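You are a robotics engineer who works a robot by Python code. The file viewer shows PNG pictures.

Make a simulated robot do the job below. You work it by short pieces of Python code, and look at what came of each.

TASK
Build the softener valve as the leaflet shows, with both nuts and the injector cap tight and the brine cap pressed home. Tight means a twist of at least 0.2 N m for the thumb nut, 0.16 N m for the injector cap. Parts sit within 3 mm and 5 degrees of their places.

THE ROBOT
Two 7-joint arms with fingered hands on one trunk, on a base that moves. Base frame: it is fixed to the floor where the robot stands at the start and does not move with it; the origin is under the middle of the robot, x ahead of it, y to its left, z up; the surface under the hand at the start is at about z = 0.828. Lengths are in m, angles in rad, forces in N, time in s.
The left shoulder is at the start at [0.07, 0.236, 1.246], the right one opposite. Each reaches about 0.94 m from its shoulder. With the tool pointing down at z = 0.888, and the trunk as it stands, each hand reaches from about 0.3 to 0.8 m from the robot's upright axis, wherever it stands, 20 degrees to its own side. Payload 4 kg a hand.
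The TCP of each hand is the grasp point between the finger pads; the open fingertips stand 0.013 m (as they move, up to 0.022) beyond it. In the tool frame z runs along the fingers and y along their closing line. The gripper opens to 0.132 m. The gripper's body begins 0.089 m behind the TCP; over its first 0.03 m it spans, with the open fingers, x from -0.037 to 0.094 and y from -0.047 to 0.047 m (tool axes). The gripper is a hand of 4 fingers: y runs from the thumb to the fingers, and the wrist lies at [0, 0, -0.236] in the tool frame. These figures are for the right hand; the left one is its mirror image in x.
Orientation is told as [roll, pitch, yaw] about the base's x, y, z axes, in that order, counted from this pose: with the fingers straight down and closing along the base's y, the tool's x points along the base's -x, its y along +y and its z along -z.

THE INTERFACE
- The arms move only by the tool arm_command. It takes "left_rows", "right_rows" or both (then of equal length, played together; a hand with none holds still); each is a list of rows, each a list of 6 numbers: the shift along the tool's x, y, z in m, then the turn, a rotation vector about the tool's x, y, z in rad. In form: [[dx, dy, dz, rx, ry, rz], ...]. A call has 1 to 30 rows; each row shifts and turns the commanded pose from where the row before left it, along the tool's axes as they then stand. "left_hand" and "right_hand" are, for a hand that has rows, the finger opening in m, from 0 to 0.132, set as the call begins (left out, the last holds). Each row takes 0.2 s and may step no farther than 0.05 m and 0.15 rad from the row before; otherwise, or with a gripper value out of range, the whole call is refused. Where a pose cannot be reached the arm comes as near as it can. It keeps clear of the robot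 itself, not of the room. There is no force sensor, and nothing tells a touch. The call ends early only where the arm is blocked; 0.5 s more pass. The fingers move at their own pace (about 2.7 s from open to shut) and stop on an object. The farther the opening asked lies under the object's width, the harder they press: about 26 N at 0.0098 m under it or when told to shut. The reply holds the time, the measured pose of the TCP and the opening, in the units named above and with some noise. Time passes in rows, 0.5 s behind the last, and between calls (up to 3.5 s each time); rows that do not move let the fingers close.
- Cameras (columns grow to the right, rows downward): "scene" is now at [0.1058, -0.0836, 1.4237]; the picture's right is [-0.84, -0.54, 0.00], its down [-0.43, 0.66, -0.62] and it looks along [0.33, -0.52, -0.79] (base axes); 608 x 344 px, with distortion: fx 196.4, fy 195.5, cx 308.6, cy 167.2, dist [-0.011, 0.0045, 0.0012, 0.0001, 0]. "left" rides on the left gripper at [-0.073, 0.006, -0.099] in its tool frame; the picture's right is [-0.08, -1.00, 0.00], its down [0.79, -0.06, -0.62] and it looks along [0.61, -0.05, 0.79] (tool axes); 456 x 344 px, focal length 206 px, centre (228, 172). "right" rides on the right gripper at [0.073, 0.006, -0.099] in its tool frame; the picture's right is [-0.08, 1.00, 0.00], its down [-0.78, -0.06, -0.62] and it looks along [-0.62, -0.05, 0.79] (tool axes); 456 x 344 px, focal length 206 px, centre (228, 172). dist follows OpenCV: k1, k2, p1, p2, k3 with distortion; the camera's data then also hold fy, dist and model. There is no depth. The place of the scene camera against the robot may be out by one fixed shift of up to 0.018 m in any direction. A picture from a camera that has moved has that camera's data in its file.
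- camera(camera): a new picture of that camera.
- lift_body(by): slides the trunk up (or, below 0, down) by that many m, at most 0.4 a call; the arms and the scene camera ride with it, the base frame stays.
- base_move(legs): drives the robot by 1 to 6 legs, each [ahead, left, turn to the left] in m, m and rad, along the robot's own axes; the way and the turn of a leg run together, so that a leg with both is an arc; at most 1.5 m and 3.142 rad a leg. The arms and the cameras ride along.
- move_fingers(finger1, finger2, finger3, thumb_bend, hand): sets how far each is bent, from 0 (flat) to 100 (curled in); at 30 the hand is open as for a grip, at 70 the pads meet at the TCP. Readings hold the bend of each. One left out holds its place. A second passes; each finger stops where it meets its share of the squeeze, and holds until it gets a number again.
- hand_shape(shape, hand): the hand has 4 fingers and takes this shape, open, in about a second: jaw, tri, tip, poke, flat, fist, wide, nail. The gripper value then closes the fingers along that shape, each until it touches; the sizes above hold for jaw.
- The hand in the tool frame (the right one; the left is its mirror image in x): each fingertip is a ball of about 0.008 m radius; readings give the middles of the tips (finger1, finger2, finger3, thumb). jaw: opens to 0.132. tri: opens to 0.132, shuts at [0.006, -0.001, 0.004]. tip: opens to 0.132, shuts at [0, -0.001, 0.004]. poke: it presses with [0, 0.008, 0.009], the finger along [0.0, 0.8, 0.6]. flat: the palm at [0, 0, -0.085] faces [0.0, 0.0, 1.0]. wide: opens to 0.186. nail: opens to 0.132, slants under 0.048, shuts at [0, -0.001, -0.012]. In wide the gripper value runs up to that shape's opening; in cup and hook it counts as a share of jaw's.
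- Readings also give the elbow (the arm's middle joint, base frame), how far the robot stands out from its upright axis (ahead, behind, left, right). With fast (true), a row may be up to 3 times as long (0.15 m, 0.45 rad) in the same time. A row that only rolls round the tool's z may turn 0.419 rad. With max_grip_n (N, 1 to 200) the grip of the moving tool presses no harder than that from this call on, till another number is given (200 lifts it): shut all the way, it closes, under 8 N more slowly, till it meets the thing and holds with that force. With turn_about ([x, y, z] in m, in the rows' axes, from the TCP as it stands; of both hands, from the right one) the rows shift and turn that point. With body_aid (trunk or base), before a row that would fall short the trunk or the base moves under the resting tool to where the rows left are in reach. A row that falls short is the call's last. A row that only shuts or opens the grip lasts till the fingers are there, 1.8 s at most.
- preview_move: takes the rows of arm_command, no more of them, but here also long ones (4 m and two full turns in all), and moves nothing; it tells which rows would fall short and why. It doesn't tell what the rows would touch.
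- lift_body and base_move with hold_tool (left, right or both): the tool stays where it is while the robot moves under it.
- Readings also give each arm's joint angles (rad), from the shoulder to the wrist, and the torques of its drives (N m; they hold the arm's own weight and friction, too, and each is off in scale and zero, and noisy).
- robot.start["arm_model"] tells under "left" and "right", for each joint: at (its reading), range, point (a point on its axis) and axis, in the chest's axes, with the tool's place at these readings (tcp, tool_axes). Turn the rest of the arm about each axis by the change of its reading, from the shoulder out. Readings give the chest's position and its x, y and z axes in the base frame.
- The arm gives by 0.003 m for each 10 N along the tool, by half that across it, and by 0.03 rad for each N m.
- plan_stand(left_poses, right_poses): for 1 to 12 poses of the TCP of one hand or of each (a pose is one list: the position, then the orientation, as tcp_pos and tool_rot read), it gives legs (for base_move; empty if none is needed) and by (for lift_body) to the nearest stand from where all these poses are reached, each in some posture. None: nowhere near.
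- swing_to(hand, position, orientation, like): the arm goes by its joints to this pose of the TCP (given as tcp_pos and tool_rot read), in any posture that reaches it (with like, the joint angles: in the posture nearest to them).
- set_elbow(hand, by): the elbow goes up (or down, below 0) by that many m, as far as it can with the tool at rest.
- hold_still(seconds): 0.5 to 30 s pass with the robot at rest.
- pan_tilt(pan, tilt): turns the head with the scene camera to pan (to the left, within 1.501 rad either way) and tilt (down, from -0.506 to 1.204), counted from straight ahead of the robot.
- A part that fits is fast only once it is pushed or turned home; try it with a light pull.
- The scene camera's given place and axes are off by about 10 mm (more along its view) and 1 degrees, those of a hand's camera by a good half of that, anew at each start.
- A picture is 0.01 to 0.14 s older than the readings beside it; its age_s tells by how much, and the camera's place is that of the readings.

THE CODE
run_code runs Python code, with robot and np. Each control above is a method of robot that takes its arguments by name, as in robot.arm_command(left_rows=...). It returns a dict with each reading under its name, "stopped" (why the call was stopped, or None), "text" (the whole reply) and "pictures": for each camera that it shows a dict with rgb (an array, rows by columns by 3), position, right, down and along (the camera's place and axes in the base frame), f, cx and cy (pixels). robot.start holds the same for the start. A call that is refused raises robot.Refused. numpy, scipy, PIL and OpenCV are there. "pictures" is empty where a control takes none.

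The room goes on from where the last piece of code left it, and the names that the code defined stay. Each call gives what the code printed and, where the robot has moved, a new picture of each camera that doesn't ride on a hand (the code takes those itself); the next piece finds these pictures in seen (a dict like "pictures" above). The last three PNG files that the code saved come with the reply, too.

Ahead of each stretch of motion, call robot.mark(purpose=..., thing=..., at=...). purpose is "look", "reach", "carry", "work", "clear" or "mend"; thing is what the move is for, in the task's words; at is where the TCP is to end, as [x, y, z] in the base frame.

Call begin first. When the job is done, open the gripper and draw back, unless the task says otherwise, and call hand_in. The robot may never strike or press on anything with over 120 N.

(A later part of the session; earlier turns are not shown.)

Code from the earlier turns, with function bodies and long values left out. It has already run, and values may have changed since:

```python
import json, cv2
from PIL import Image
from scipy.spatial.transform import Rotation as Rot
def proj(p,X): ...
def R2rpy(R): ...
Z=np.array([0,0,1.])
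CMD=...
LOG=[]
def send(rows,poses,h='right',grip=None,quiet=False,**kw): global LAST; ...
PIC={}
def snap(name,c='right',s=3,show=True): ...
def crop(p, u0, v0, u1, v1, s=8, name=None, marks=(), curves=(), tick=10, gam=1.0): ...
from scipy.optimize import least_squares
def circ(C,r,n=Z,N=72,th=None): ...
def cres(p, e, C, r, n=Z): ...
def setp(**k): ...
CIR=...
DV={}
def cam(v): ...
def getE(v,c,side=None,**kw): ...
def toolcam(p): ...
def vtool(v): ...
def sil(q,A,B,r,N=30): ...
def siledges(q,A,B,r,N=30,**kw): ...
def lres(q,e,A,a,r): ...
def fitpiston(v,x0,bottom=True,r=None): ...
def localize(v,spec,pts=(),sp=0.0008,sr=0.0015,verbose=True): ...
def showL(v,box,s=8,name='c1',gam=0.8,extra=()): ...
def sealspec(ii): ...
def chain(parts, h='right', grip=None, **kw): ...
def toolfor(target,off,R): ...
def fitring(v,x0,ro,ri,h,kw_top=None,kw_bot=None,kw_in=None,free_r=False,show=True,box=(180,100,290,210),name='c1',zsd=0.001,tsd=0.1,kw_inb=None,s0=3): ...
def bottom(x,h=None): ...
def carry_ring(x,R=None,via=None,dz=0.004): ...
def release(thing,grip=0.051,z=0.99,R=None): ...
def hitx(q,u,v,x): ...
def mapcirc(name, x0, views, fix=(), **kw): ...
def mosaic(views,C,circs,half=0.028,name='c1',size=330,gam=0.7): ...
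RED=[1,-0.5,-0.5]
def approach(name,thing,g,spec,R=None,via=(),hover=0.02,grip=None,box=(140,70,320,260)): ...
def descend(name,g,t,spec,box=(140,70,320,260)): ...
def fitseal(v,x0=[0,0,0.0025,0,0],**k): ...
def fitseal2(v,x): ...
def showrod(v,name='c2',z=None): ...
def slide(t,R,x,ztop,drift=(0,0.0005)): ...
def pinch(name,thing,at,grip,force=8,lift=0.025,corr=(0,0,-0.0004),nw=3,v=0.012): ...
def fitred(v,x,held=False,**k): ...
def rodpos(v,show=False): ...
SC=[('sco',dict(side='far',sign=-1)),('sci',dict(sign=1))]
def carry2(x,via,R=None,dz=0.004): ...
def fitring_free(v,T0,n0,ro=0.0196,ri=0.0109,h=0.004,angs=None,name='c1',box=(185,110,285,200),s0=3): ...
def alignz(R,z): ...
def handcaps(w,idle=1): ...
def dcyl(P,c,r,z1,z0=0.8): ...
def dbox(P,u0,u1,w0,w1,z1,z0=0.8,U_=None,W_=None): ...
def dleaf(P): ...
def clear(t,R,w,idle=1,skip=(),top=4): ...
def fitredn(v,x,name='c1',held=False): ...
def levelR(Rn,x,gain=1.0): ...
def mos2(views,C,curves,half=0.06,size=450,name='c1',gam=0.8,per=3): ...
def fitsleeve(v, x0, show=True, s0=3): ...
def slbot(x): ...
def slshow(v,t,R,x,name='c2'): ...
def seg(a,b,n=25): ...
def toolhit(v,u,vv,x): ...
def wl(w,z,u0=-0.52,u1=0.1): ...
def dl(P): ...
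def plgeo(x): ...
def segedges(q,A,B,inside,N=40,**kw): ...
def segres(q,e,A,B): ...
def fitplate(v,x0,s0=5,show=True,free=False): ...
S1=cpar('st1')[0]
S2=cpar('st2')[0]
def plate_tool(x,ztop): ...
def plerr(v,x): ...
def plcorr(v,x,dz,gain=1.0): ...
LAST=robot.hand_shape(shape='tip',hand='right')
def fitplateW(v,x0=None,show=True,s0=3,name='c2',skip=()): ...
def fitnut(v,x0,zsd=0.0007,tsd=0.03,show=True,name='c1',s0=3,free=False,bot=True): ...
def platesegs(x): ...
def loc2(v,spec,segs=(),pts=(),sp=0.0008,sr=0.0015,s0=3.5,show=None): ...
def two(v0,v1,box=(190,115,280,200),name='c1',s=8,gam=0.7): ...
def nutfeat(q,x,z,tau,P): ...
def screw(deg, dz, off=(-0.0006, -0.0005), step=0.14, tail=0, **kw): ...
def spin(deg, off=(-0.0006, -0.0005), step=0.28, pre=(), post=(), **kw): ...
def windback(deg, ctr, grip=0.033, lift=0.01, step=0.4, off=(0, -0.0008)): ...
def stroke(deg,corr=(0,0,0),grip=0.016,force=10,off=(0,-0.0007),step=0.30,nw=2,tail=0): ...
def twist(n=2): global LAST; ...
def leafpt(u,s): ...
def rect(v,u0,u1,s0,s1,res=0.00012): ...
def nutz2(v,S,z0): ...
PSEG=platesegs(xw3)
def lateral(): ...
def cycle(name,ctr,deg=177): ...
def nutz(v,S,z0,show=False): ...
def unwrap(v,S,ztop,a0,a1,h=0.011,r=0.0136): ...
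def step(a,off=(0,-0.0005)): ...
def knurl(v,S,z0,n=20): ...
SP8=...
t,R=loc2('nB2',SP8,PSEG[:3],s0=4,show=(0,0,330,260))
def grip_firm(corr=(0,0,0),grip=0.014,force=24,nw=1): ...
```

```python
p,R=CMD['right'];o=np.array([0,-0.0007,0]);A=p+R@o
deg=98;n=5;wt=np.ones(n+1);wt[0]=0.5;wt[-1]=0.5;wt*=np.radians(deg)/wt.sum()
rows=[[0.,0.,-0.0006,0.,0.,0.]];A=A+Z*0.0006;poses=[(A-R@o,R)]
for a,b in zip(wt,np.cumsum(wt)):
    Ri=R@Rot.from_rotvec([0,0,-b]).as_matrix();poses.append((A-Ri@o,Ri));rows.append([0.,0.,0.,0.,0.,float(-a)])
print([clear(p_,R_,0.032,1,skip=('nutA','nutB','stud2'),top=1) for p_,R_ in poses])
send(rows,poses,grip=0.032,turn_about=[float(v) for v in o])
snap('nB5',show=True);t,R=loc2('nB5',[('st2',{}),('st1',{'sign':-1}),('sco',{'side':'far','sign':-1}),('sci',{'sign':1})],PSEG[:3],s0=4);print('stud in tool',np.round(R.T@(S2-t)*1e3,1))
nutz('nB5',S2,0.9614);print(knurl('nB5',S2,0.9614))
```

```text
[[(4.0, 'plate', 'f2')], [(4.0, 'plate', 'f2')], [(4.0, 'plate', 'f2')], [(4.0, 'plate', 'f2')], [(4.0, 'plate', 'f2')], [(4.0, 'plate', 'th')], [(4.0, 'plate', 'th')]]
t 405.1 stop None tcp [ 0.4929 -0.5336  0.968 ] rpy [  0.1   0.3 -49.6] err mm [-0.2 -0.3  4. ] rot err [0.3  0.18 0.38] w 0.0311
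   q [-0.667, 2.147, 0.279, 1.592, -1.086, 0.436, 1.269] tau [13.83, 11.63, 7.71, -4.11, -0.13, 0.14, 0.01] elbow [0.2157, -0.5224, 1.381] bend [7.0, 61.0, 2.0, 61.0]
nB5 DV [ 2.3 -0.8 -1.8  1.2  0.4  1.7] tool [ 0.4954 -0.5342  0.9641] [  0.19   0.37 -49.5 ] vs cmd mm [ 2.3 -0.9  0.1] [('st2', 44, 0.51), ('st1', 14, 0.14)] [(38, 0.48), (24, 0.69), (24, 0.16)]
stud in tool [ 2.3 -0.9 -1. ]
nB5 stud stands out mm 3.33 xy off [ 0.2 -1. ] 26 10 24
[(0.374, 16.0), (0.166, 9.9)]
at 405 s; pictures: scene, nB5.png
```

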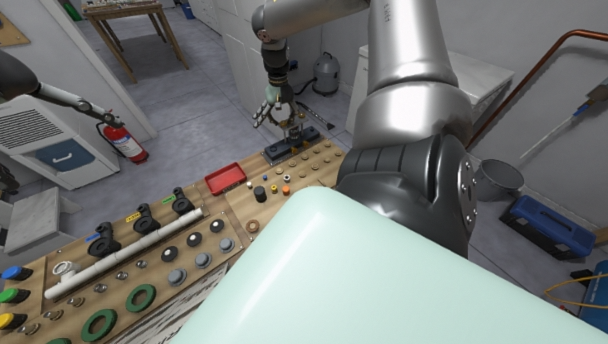

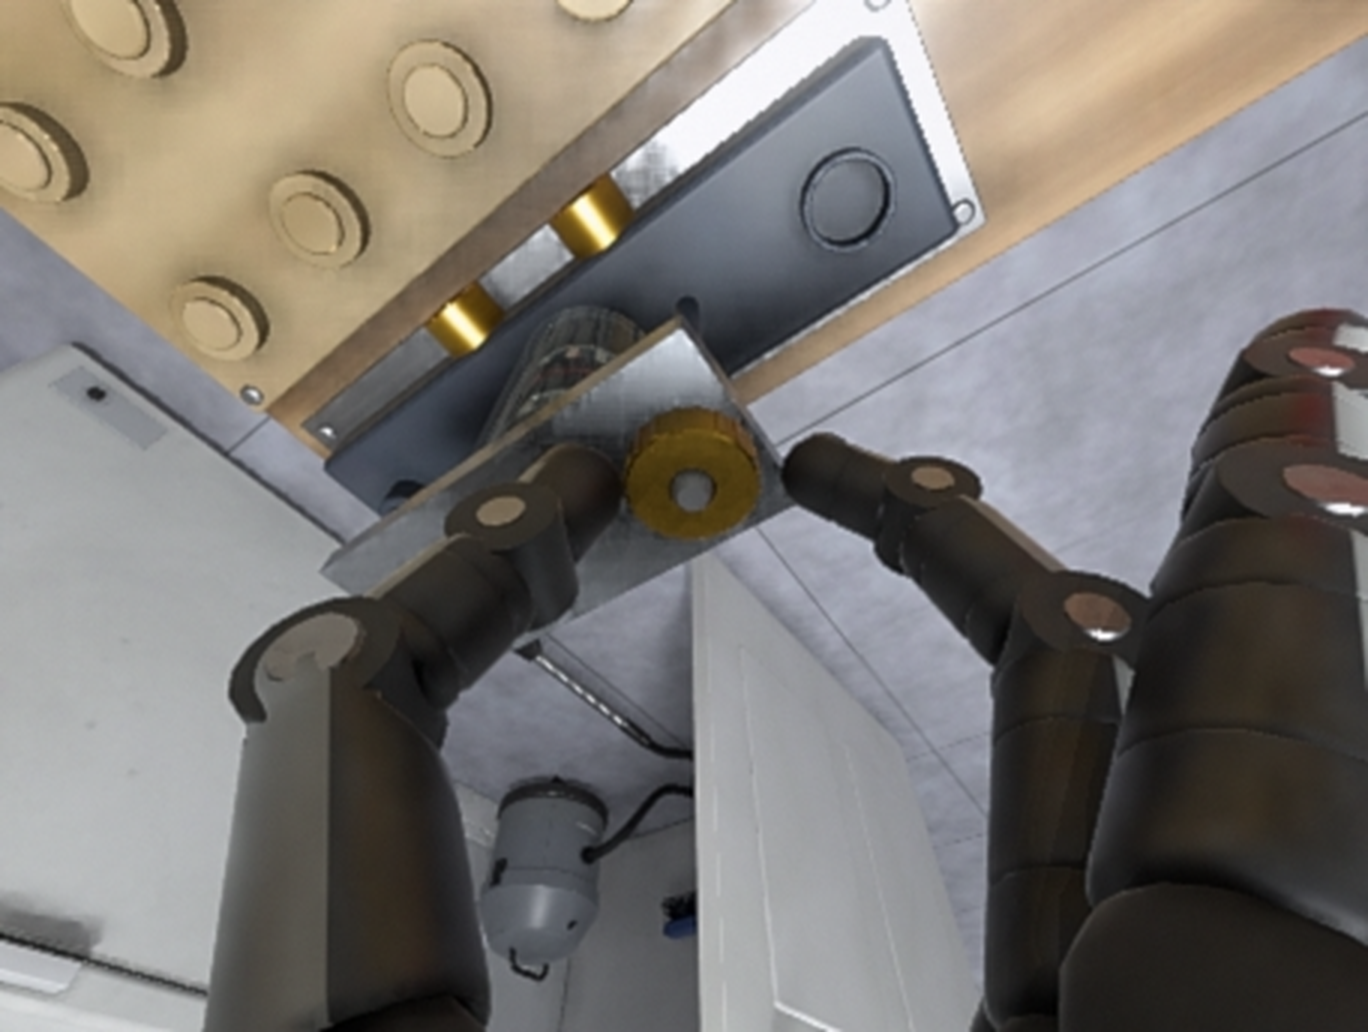

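```python
print(CIR['port'],{k:CIR[k] for k in('e2','e3','e4','e5','pg2o','pg2i')})
views=['nB1','nB2','nB4','nB5','nbj','nbl','nbo','nbq','nbi','nbd','s4a','s4n']
mos2(views,[0.5115,-0.479,0.860],[circ([0.5115,-0.479,0.863],0.0145,N=24)],half=0.03,size=330,per=4)
print({v:np.round(DV.get(v,np.zeros(6))*1e3,1) for v in views})
```

```text
(0.5091152361453396, -0.4787171294837348, 0.8655499490792208, 0.014709229124877541) {'e2': (0.37769677466472096, -0.5899202851024271, 0.8336353050437567, 0.014282660239121244), 'e3': (0.3979322725368562, -0.5329280499231377, 0.8337486517045898, 0.014019930167630139), 'e4': (0.4183139140335163, -0.47791730527001136, 0.8357345529174789, 0.013401809471707032), 'e5': (0.43821377091207664, -0.419331226868789, 0.8343832206865148, 0.013408272305268485), 'pg2o': (0.33568507659001057, -0.5109862062074371, 0.834914461719775, 0.013366512411768554), 'pg2i': (0.335557766824472, -0.5108360792417671, 0.8370596217275835, 0.008078258390439283)}
{'nB1': array([ 0.7,  1.1, -0.4, -3.4, -0.2,  0.4]), 'nB2': array([-0.5,  0.4, -0.9, -1.2,  1.3, -1.5]), 'nB4': array([ 0.4,  0.5, -1.1, -2.5,  4.1,  2.6]), 'nB5': array([ 2.3, -0.8, -1.8,  1.2,  0.4,  1.7]), 'nbj': array([-0.9,  0.2, -2.6,  2.7,  6.5, 10.7]), 'nbl': array([-0.9, -0.4, -2.7,  2.3,  9.1, 13.3]), 'nbo': array([-0.2,  0.9, -2.2,  0. ,  8.2, 13.8]), 'nbq': array([-0.5,  0.8, -1.3,  2.4,  7.8,  8.3]), 'nbi': array([0., 0., 0., 0., 0., 0.]), 'nbd': array([ 1.5,  0.7,  0.4, -0.2,  1.4,  1.6]), 's4a': array([ 0.2, -0.5, -0.6,  1.1,  0.1, -1.1]), 's4n': array([-0.3,  0.8,  1.4,  1.6, -0.5, -0.1])}
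at 405 s; pictures: c1.png
```

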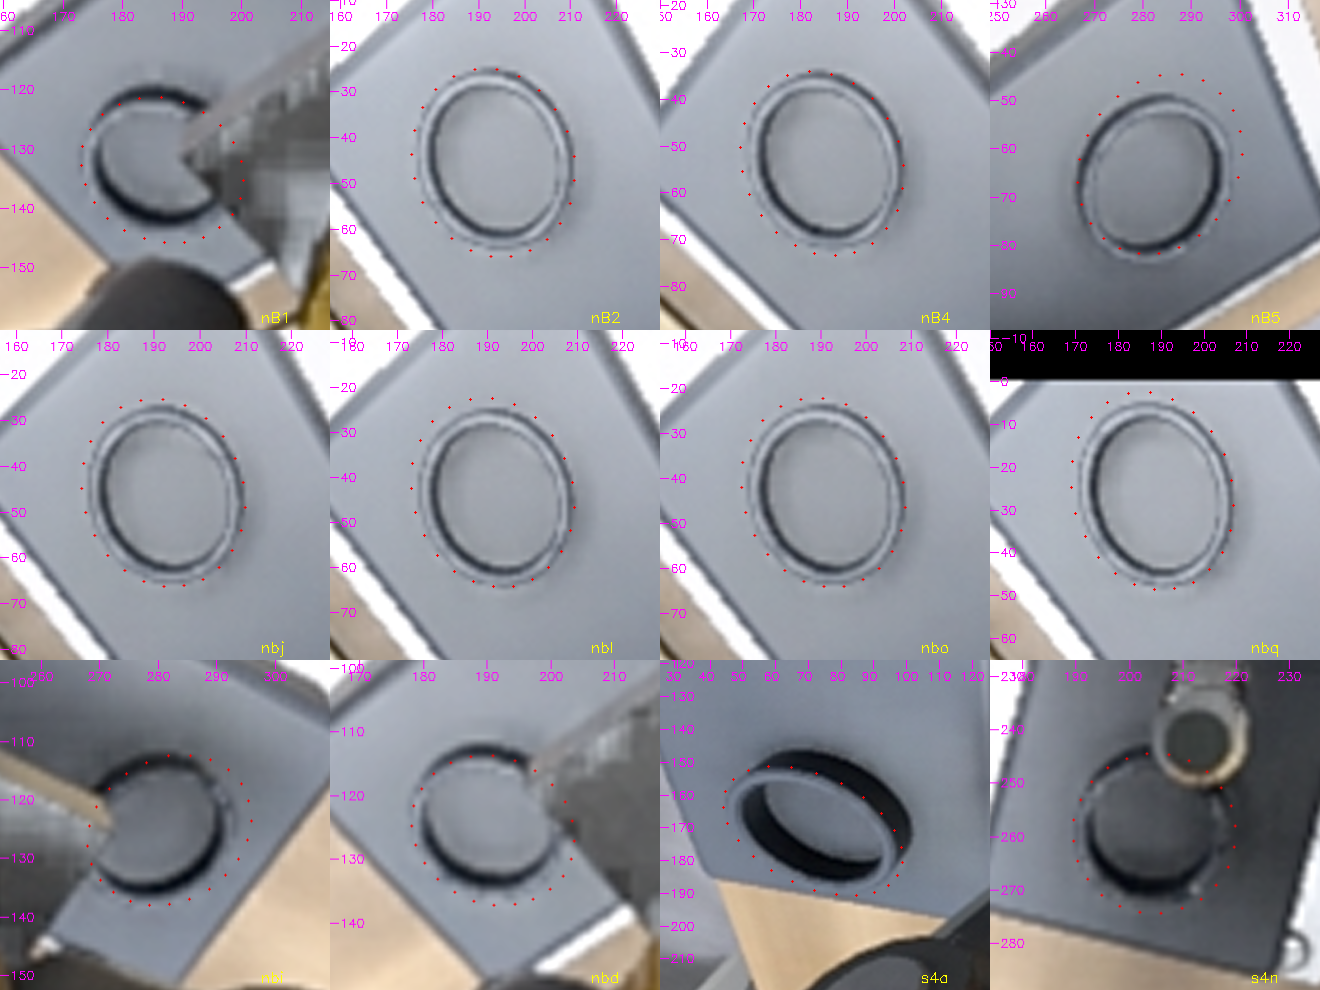

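```python
def fitboss(pre,x0,views,specs,show=None,sd=(0.003,0.003,0.003,0.003,0.001,0.001)):
    # x = cx,cy,zt,zb,ro,ri
    x=np.array(x0,float)
    def cs(x): return {'OT':(x[0],x[1],x[2],x[4]),'OB':(x[0],x[1],x[3],x[4]),'IT':(x[0],x[1],x[2],x[5]),'IB':(x[0],x[1],x[3],x[5])}
    for it in range(4):
        for k,c in cs(x).items(): CIR[pre+k]=tuple(float(a) for a in c)
        E=[]
        for v in views:
            for k,kw in specs:
                e=getE(v,pre+k,**{'search':[2.5,1.8,1.3,1.2][it],**kw})
                if len(e)>3: E.append((v,k,e))
        def f(y):
            c=cs(y);return np.concatenate([cres(cam(v),e,np.array(c[k][:3]),c[k][3]) for v,k,e in E]+[(y-x0)/np.array(sd)*0.3])
        x=least_squares(f,x,loss='cauchy',f_scale=0.4,x_scale=0.001).x
    c=cs(x)
    for k in c: CIR[pre+k]=tuple(float(a) for a in c[k])
    print(pre,np.round(x,4))
    for v in views: print('  ',v,[(k,len(e),round(float(np.median(cres(cam(v),e,np.array(c[k][:3]),c[k][3]))),2),round(float(np.median(np.abs(cres(cam(v),e,np.array(c[k][:3]),c[k][3])))),2)) for v_,k,e in E if v_==v])
    return x
PSP=[('OT',dict(side='near',sign=-1)),('OB',dict(side='near',sign=1)),('IT',dict(side='far',sign=1)),('IB',dict(side='far',sign=-1))]
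xP=fitboss('ip',[0.5115,-0.480,0.863,0.857,0.0135,0.0115],['nB1','nB2','nB4','nbj','nbd','s4a','s4n'],PSP)
mosaic(views,xP[:3],['ipOT','ipIT','ipOB'],half=0.022)
```

```text
ip [ 0.512  -0.479   0.8622  0.8557  0.0133  0.0119]
   nB1 [('OT', 27, -0.01, 0.19), ('OB', 22, -0.0, 0.25), ('IT', 34, 0.1, 0.2), ('IB', 31, 0.19, 0.29)]
   nB2 [('OT', 34, -0.33, 0.33), ('OB', 29, 0.49, 0.49), ('IT', 34, 0.11, 0.11), ('IB', 34, -0.2, 0.2)]
   nB4 [('OT', 34, -0.32, 0.32), ('OB', 33, 0.39, 0.39), ('IT', 34, 0.05, 0.1), ('IB', 34, -0.2, 0.2)]
   nbj [('OT', 20, -0.71, 0.71), ('OB', 32, -0.48, 0.53), ('IT', 34, 0.46, 0.61), ('IB', 30, 0.31, 0.45)]
   nbd [('OT', 24, 0.19, 0.39), ('OB', 22, 0.39, 0.45), ('IT', 34, 0.15, 0.4), ('IB', 33, 0.19, 0.4)]
   s4a [('OT', 34, 0.12, 0.18), ('OB', 33, 0.08, 0.11), ('IT', 34, -0.08, 0.1), ('IB', 31, 0.09, 0.11)]
   s4n [('OT', 30, -0.12, 0.21), ('OB', 21, 0.2, 0.29), ('IT', 34, 0.06, 0.2), ('IB', 31, -0.2, 0.2)]
at 405 s; pictures: c1.png
```

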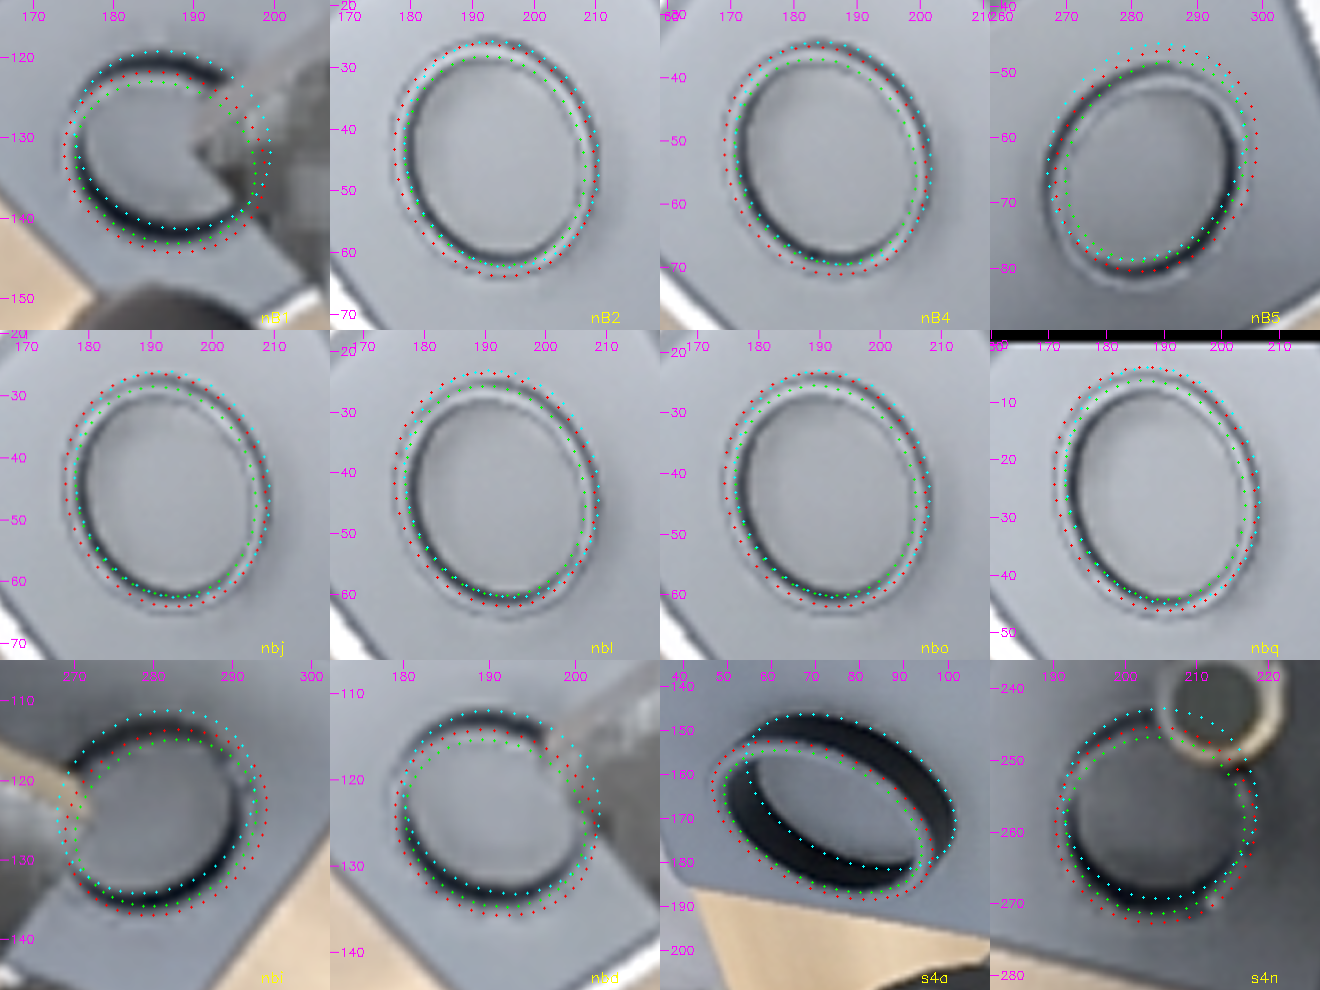

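```python
IP=[('ip'+k,kw) for k,kw in PSP]
PEGS=[(k,{'side':'near','sign':-1}) for k in('e2','e3','e4')]
t,R=loc2('nB5',IP+PEGS+[('st2',{})],PSEG[:3],s0=3,show=(50,10,340,200));print('stud in tool',np.round(R.T@(S2-t)*1e3,1))
nutz('nB5',S2,0.9614);print(knurl('nB5',S2,0.9614))
```

```text
nB5 DV [ 0.8  2.3 -0.3 -2.3  0.6  0.9] tool [ 0.4938 -0.5315  0.9658] [  0.04   0.22 -49.54] vs cmd mm [0.7 1.8 1.8] [('ipOT', 34, 0.21), ('ipOB', 33, 0.28), ('ipIT', 34, 0.09), ('ipIB', 34, 0.16), ('e2', 34, 0.15), ('e3', 34, 0.44), ('e4', 15, 0.87), ('st2', 56, 0.5)] [(26, 0.63), (34, 0.47), (23, 0.19)]
stud in tool [-0.8 -1.4  0.7]
nB5 stud stands out mm 3.75 xy off [-0.2 -0.4] 28 25 43
[(0.172, 13.3), (0.262, 13.4)]
at 405 s; pictures: c1.png
```

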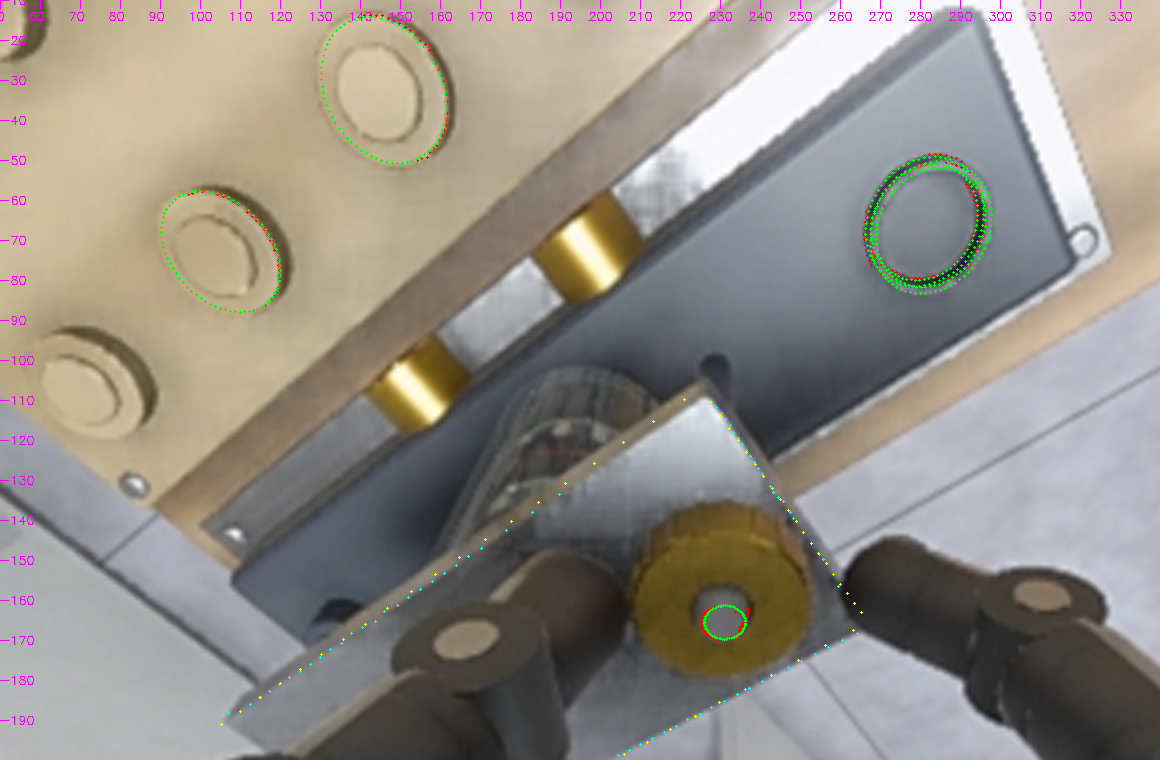

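```python
R=CMD['right'][1]
corr=R@np.array([-0.0006,-0.0009,0.0016])
stroke(12,corr=corr,grip=0.014,force=24,nw=2,step=0.2)
print('twist',LAST['right_joint torques'][6]+0.109,lateral())
hist=[]
for i in range(15):
    tw,side=step(5);hist.append(tw)
    e=(np.array(LAST['right_tcp_pos'])-CMD['right'][0])
    if side>1.8 or np.hypot(*e[:2])>0.0032: print('side');break
    if len(hist)>=3 and np.mean(hist[-3:])>=0.31: print('tight');break
print(np.degrees(R2rpy(CMD['right'][1])))
snap('nB6',show=True)
t,R=loc2('nB6',IP+PEGS+[('st2',{})]+SC,PSEG[:3],s0=3);print('stud in tool',np.round(R.T@(S2-t)*1e3,1))
nutz('nB6',S2,0.9614);print(knurl('nB6',S2,0.9614))
```

```text
t 406.7 stop None tcp [ 0.4921 -0.5337  0.9637] rpy [  0.1   0.3 -61.1] err mm [-0.8  0.7  1.3] rot err [0.33 0.11 0.87] w 0.0231
   q [-0.682, 2.129, 0.309, 1.585, -1.11, 0.419, 1.459] tau [14.9, 12.76, 8.64, -4.99, 0.43, -0.27, 0.06] elbow [0.2146, -0.526, 1.3781] bend [15.0, 65.0, 18.0, 63.0]
twist 0.16899999999999998 (np.float64(0.0010730095208028817), np.float64(0.5077400909914441))
twist 0.20 err tool mm [ 0.9 -0.4 -1.3] tau [15.13, 11.89, 8.58, -5.06, 0.37, -0.48, 0.09] w 0.0231
twist 0.21 err tool mm [ 1.1 -0.5 -1.3] tau [14.99, 11.61, 8.78, -4.62, 0.2, -0.07, 0.1] w 0.0231
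twist 0.20 err tool mm [ 1.  -0.4 -1.3] tau [15.4, 12.77, 9.3, -4.85, 0.48, -0.3, 0.09] w 0.0231
twist 0.23 err tool mm [ 1.  -0.4 -1.3] tau [15.05, 12.26, 9.26, -5.16, 0.55, -0.28, 0.12] w 0.0231
twist 0.24 err tool mm [ 1.  -0.5 -1.3] tau [15.78, 12.01, 9.06, -4.5, 0.46, -0.33, 0.13] w 0.0231
twist 0.23 err tool mm [ 1.  -0.6 -1.3] tau [15.05, 12.22, 8.97, -4.86, 0.4, -0.31, 0.12] w 0.0231
twist 0.23 err tool mm [ 1.2  0.3 -2.6] tau [14.97, 11.66, 9.51, -4.09, 0.39, -0.17, 0.12] w 0.0231
twist 0.10 err tool mm [ 3.8 -0.5 -2.5] tau [15.17, 12.23, 8.5, -5.82, -0.04, -0.97, -0.01] w 0.0227
side
[   0.    0. -102.]
nB6 DV [-0.3  0.8 -1.8 -1.3  1.9  5. ] tool [ 0.494  -0.5313  0.963 ] [   0.15    0.24 -101.01] vs cmd mm [1.  3.5 0.6] [('ipOT', 33, 0.72), ('ipOB', 25, 0.58), ('ipIT', 34, 0.38), ('ipIB', 34, 0.32), ('e2', 31, 0.27), ('e3', 34, 0.25), ('e4', 23, 0.73), ('st2', 55, 0.33)] [(20, 0.41), (34, 0.63), (40, 0.3)]
stud in tool [-1.8 -0.3 -2.1]
nB6 stud stands out mm 4.29 xy off [-0.1 -0.3] 28 23 40
[(0.038, 13.4), (0.14, 13.1)]
at 411 s; pictures: scene, nB6.png
```

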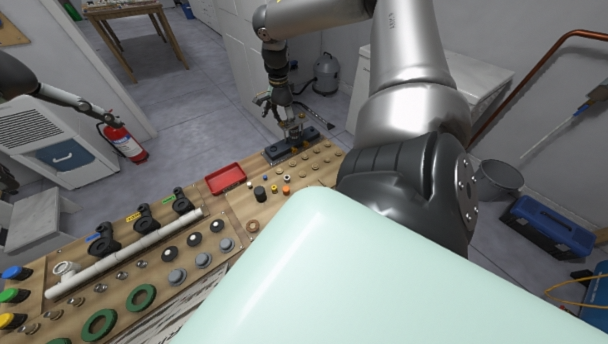

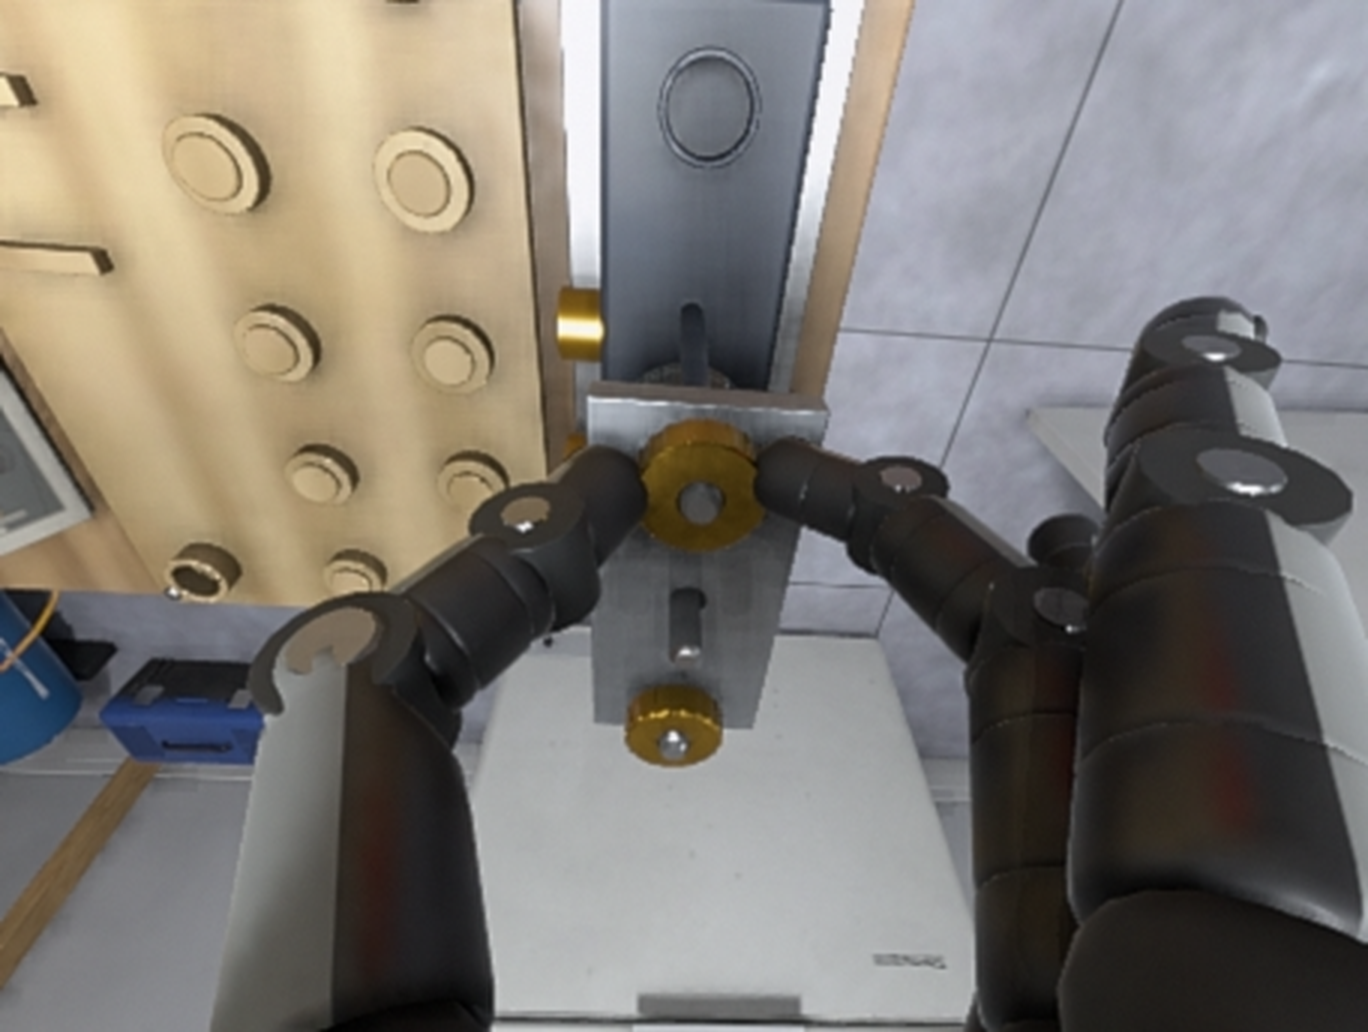

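```python
A_=np.array([(r['t'],r['right_joint angles'][6],r['right_joint torques'][6],r['right_grip_width'],p[2],np.degrees(R2rpy(R)[2])) for h,p,R,r in LOG])
for r in A_[(A_[:,1]>0.3)]: print(np.round(r,3))
Image.fromarray(np.hstack([crop(PIC[v],195,125,270,195,6,gam=0.6) for v in('nB5','nB6','nA6')])).save('c2.png')
print(LAST['right_fingertips'],PIC['nA6']['read']['right_fingertips'],PIC['nB4']['read']['right_fingertips'])
```

```text
[ 201.       2.777   -0.1      0.024    0.964 -140.   ]
[ 209.9      2.782    0.       0.022    0.962 -140.   ]
[221.      0.698  -0.02    0.022   0.961 -19.   ]
[ 223.1      2.772   -0.02     0.022    0.961 -140.   ]
[232.5     0.457  -0.1     0.015   0.961  -4.   ]
[234.1     1.592  -0.07    0.016   0.961 -72.   ]
[ 235.7      2.758   -0.1      0.016    0.961 -140.   ]
[ 237.6      2.758   -0.06     0.034    0.961 -140.   ]
[ 400.6      2.721    0.12     0.023    0.963 -138.   ]
[ 401.2      2.721    0.09     0.023    0.963 -138.   ]
[ 401.7      2.806    0.02     0.023    0.963 -143.   ]
[ 402.4      2.897    0.11     0.023    0.963 -148.   ]
[405.1     1.269   0.01    0.031   0.964 -50.   ]
[406.7     1.459   0.06    0.023   0.962 -62.   ]
[407.4     1.548   0.09    0.023   0.962 -67.   ]
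[408.      1.627   0.1     0.023   0.962 -72.   ]
[408.9     1.712   0.09    0.023   0.962 -77.   ]
[409.4     1.794   0.12    0.023   0.962 -82.   ]
[409.9     1.873   0.13    0.023   0.962 -87.   ]
[410.4     1.957   0.12    0.023   0.962 -92.   ]
[411.      2.042   0.12    0.023   0.962 -97.   ]
[ 411.5      2.128   -0.01     0.023    0.962 -102.   ]
[[0.0229, 0.0839, 0.0022], [0.0004, 0.0169, 0.0043], [-0.0227, 0.0779, 0.0041], [0.0003, -0.0195, 0.0035]] [[0.0221, 0.0786, 0.0043], [-0.0003, 0.0185, 0.0037], [-0.023, 0.0861, 0.0005], [0.001, -0.0203, 0.0027]] [[0.0232, 0.0863, 0.0001], [0.0005, 0.0164, 0.0044], [-0.0227, 0.0838, 0.002], [0.0, -0.02, 0.0022]]
at 411 s; pictures: c2.png
```

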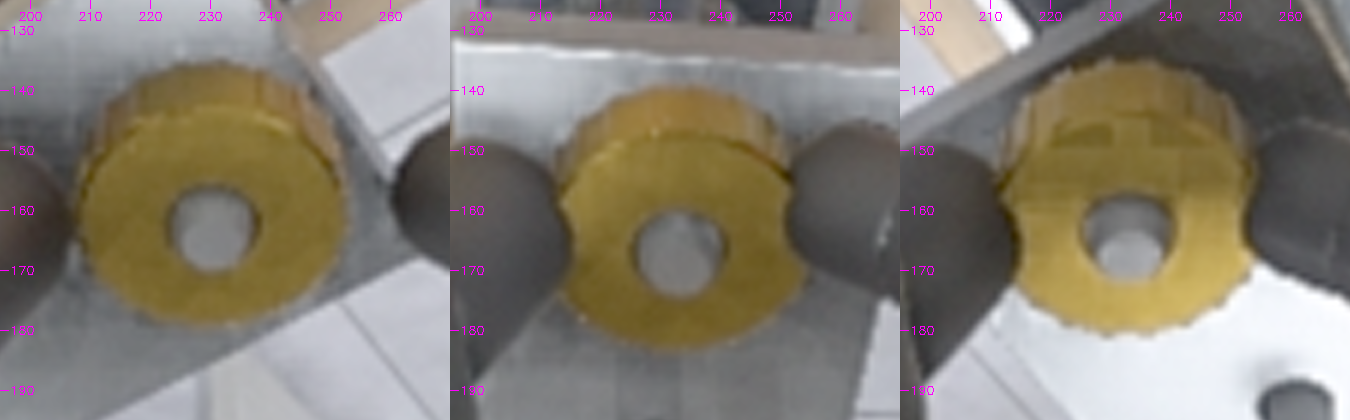

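```python
def rollback(deg,grip,dz=0,off=(0,-0.0007),stepr=0.35):
    p,R=CMD['right'];o=np.array([off[0],off[1],0]);A=p+R@o+Z*dz
    n=max(1,int(np.ceil(np.radians(deg)/stepr)));wt=np.ones(n+1);wt[0]=0.5;wt[-1]=0.5;wt*=np.radians(deg)/wt.sum()
    rows=[[0.,0.,-float(dz),0.,0.,0.]];poses=[(A-R@o,R)]
    for a,b in zip(wt,np.cumsum(wt)):
        Ri=R@Rot.from_rotvec([0,0,-b]).as_matrix();poses.append((A-Ri@o,Ri));rows.append([0.,0.,0.,0.,0.,float(-a)])
    return send(rows,poses,grip=grip,turn_about=[float(v) for v in o])
rollback(34,0.031)
SP9=IP+[(k,{'side':'near','sign':-1}) for k in('e2','e3')]+[('st2',{})]
snap('nB7',show=False);t,R=loc2('nB7',SP9,PSEG[:3],s0=3,show=(50,10,340,200));x=nutz('nB7',S2,0.9610);print('nut in tool',np.round(R.T@(x-t)*1e3,1));print(knurl('nB7',S2,0.9610))
for v,S in(('nA5',S1),('nA6',S1),('nA7',S1),('nA8',S1),('nB2',S2),('nB4',S2),('nB5',S2),('nB6',S2)):
    t,R=vtool(v);x=nutz(v,S,0.961);print('   nut in tool',np.round(R.T@(x-t)*1e3,1),'px',np.round(proj(cam(v),x),1))
```

```text
t 413.7 stop None tcp [ 0.4932 -0.535   0.9659] rpy [  0.1   0.3 -67.7] err mm [ 0.3 -0.6  3.5] rot err [0.31 0.   0.33] w 0.0308
   q [-0.698, 2.107, 0.349, 1.58, -1.138, 0.4, 1.555] tau [14.42, 11.12, 7.77, -3.6, -0.11, 0.05, -0.11] elbow [0.2125, -0.5293, 1.3714] bend [1.0, 61.0, 2.0, 61.0]
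nB7 DV [ 0.8  0.3 -0.6 -1.9  2.3  1.3] tool [ 0.4941 -0.5326  0.9637] [  0.01   0.29 -67.46] vs cmd mm [1.2 1.7 1.3] [('ipOT', 33, 0.41), ('ipOB', 29, 0.39), ('ipIT', 33, 0.09), ('ipIB', 33, 0.39), ('e2', 34, 0.21), ('e3', 34, 0.39), ('st2', 58, 0.31)] [(19, 0.5), (36, 0.6), (33, 0.23)]
nB7 stud stands out mm 3.85 xy off [-0.1 -0.3] 29 25 42
nut in tool [-0.3 -1.1  2.4]
[(0.16, 10.8), (0.135, 13.5)]
nA5 stud stands out mm 3.83 xy off [-0.8 -0.1] 28 26 43
   nut in tool [-0.3 -0.3  1.6] px [233.  163.8]
nA6 stud stands out mm 3.38 xy off [-0.6 -0.4] 27 25 31
   nut in tool [ 0.3 -0.2  1. ] px [233.2 163.5]
nA7 stud stands out mm 3.62 xy off [-0.6 -0.2] 28 25 38
   nut in tool [-0.3 -0.2  1.7] px [233.2 163.6]
nA8 stud stands out mm 5.57 xy off [0.6 0.5] 29 24 31
   nut in tool [-4.4 -0.3  2.6] px [233.4 168.3]
nB2 stud stands out mm 3.66 xy off [-0.5 -0.3] 27 26 43
   nut in tool [-0.3 -0.7  1.4] px [232.3 164. ]
nB4 stud stands out mm 3.85 xy off [-0.5 -0.4] 28 26 38
   nut in tool [-0.5 -0.5  2. ] px [232.6 163.7]
nB5 stud stands out mm 3.72 xy off [-0.2 -0.4] 28 25 43
   nut in tool [-1.  -1.8  4.4] px [230.3 162.2]
nB6 stud stands out mm 4.33 xy off [-0.1 -0.3] 28 23 40
   nut in tool [-2.2 -0.3  2.2] px [233.1 165.8]
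at 414 s; pictures: scene, c1.png
```

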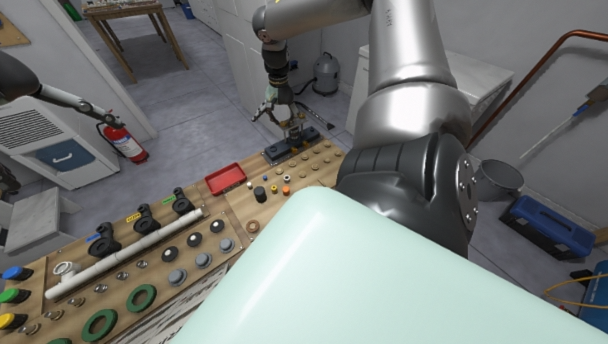

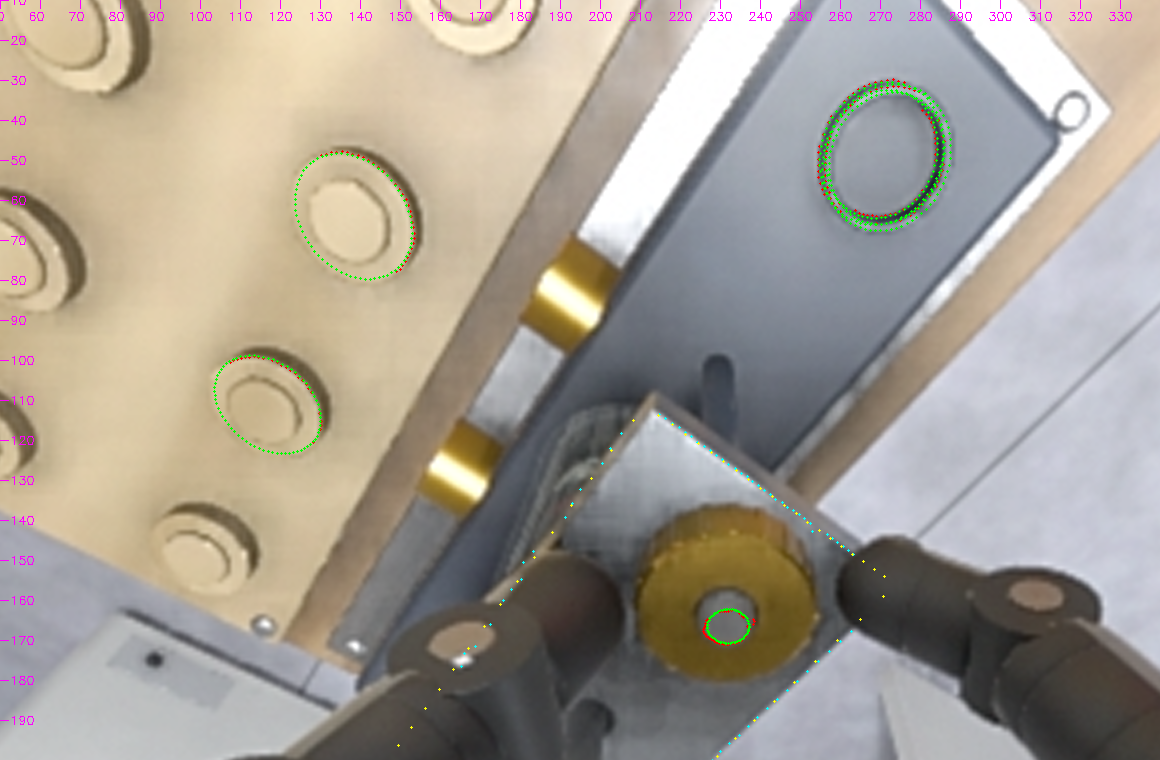

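```python
R=CMD['right'][1]
grip_firm(corr=R@np.array([-0.0005,-0.0006,0.0016]),grip=0.012,force=27,nw=2)
snap('nB8',show=False);t,R=loc2('nB8',SP9,PSEG[:3],s0=3);x=nutz('nB8',S2,0.9610);print('nut in tool',np.round(R.T@(x-t)*1e3,1),np.round(proj(cam('nB8'),x),1));print(knurl('nB8',S2,0.9610))
print(LAST['right_fingertips'])
```

```text
t 414.8 stop None tcp [ 0.4913 -0.533   0.9643] rpy [  0.1   0.3 -67.7] err mm [-1.2  2.1  3.5] rot err [0.31 0.   0.33] w 0.023
   q [-0.7, 2.105, 0.349, 1.583, -1.136, 0.398, 1.557] tau [14.97, 11.53, 7.89, -4.11, 0.15, -0.43, -0.09] elbow [0.2133, -0.5306, 1.3701] bend [7.0, 64.0, 7.0, 63.0]
nB8 DV [ 1.   1.2 -0.5 -0.2  4.  -0.1] tool [ 0.4931 -0.5327  0.9615] [ -0.13   0.39 -67.57] vs cmd mm [0.6 2.4 0.7] [('ipOT', 33, 0.4), ('ipOB', 30, 0.29), ('ipIT', 33, 0.09), ('ipIB', 33, 0.31), ('e2', 34, 0.28), ('e3', 34, 0.31), ('st2', 67, 0.28)] [(18, 0.44), (35, 0.42), (30, 0.51)]
nB8 stud stands out mm 4.03 xy off [-0.  -0.3] 29 26 43
nut in tool [-0.6 -0.1  0.5] [233.4 165.4]
[(0.089, 16.9), (0.183, 13.7)]
[[0.0224, 0.0964, -0.0073], [-0.0003, 0.0185, 0.0038], [-0.0236, 0.0971, -0.008], [0.0005, -0.0198, 0.002]]
at 415 s; pictures: scene
```

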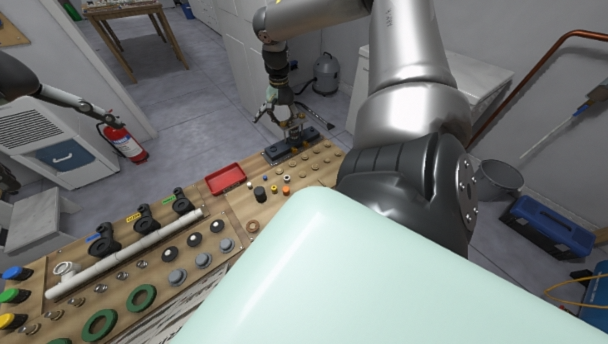

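```python
hist=[]
for i in range(14):
    tw,side=step(5);hist.append(tw)
    v='nBs%d'%i;snap(v,show=False)
    import io,contextlib
    with contextlib.redirect_stdout(io.StringIO()):
        t,R=loc2(v,SP9,PSEG[:3],s0=3.5);x=nutz(v,S2,0.9610)
    nt=R.T@(x-t)*1e3
    print('     nut in tool',np.round(nt,1),np.round(proj(cam(v),x),1),'knurl',knurl(v,S2,0.9610),'yaw',round(np.degrees(R2rpy(R)[2]),1))
    if side>1.8 or abs(nt[0])>2.5: print('side');break
    if len(hist)>=3 and np.mean(hist[-3:])>=0.32: print('tight');break
```

```text
twist 0.10 err tool mm [ 2.1 -0.1 -3.7] tau [14.21, 12.6, 8.2, -4.83, -0.25, -0.45, -0.01] w 0.0234
     nut in tool [-0.7 -0.3  0.8] [233.  165.1] knurl [(0.076, 10.0), (0.122, 13.3)] yaw -72.4
twist 0.08 err tool mm [-0.5 -0.6 -1.8] tau [14.59, 11.7, 8.02, -4.16, -0.22, -0.29, -0.03] w 0.0233
     nut in tool [-0.1 -0.2  0.9] [233.1 164.2] knurl [(0.039, 15.8), (0.148, 11.7)] yaw -77.7
twist 0.20 err tool mm [-0.6 -0.2 -1.8] tau [15.72, 11.69, 9.42, -3.94, 0.27, -0.18, 0.09] w 0.0229
     nut in tool [ 0.8 -0.5  0.5] [232.4 163.4] knurl [(0.068, 8.4), (0.096, 13.7)] yaw -82.4
twist 0.27 err tool mm [-0.6 -0.1 -1.8] tau [14.83, 11.84, 9.07, -4.24, 0.49, 0.1, 0.16] w 0.0228
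     nut in tool [ 0.9 -0.6  0.4] [232.4 163.5] knurl [(0.121, 10.3), (0.83, 17.4)] yaw -87.2
twist 0.41 err tool mm [-0.5 -0.  -1.9] tau [15.0, 11.78, 9.69, -4.06, 0.62, -0.07, 0.3] w 0.0229
     nut in tool [ 0.9 -0.7  0.3] [232.3 163.5] knurl [(0.703, 7.7), (0.238, 16.3)] yaw -91.9
twist 0.41 err tool mm [-0.9 -0.  -2. ] tau [14.25, 12.05, 9.22, -3.38, 0.4, 0.59, 0.3] w 0.023
     nut in tool [ 1.4 -0.7  0.2] [232.2 163. ] knurl [(0.141, 17.9), (0.171, 12.0)] yaw -96.2
tight
at 418 s; pictures: scene
```

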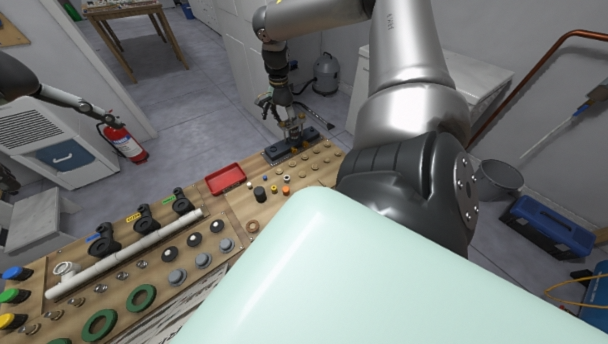

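```python
def polar(v,S,z0=0.961,a0=0,a1=360):
    with contextlib.redirect_stdout(io.StringIO()): x=nutz(v,S,z0)
    q=cam(v);th=np.radians(np.arange(a0,a1,0.25))
    out=[]
    for zz,rr in ((0,np.linspace(0.0115,0.0155,24)),(-0.0095,np.linspace(0.0115,0.0155,24))):
        P=x+np.stack([np.outer(rr,np.cos(th)),np.outer(rr,np.sin(th)),np.full((len(rr),len(th)),zz)],-1)
        uv=proj(q,P.reshape(-1,3)).reshape(len(rr),len(th),2).astype(np.float32)
        out.append(cv2.remap(PIC[v]['rgb'],uv[...,0],uv[...,1],cv2.INTER_CUBIC))
    zs=np.linspace(-0.001,-0.009,24)
    P=x+np.stack([np.tile(0.0134*np.cos(th),(24,1)),np.tile(0.0134*np.sin(th),(24,1)),np.tile(zs[:,None],(1,len(th)))],-1)
    uv=proj(q,P.reshape(-1,3)).reshape(24,len(th),2).astype(np.float32);out.append(cv2.remap(PIC[v]['rgb'],uv[...,0],uv[...,1],cv2.INTER_CUBIC))
    im=np.vstack(out+[np.zeros((4,len(th),3),np.uint8)]);im=(255*(im/255.)**0.6).astype(np.uint8);im=np.ascontiguousarray(im)
    cv2.putText(im,v,(2,14),0,0.5,(255,0,255),1)
    for a in range(int(a0),int(a1),18): cv2.line(im,(int((a-a0)*4),70),(int((a-a0)*4),76),(255,0,255),1)
    return im
snap('nB9',show=False);loc2('nB9',SP9,PSEG[:3],s0=3.5)
Image.fromarray(np.vstack([polar(v,S2,a0=0,a1=342) for v in('nB2','nB4','nB5','nB6','nB7','nB8','nBs0','nBs1','nBs2','nBs3','nBs4','nBs5','nB9')])).save('c1.png')
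Image.fromarray(np.vstack([polar(v,S1,a0=0,a1=342) for v in('nA1','nA2','nA3','nA4','nA5','nA6','nA7','nA8')])).save('c2.png')
print(knurl('nB9',S2,0.961))
```

```text
nB9 DV [-0.4  1.2 -1.8  0.5  3.2 12.8] tool [ 0.4938 -0.5347  0.9614] [ -0.2   -0.04 -96.23] vs cmd mm [1.2 0.6 0.6] [('ipOT', 34, 1.13), ('ipOB', 29, 0.27), ('ipIT', 34, 0.59), ('ipIB', 33, 0.21), ('e2', 33, 0.58), ('e3', 34, 0.4), ('st2', 62, 0.27)] [(17, 0.19), (32, 0.75), (40, 0.29)]
[(0.199, 13.5), (0.379, 7.7)]
at 418 s; pictures: c1.png, c2.png
```

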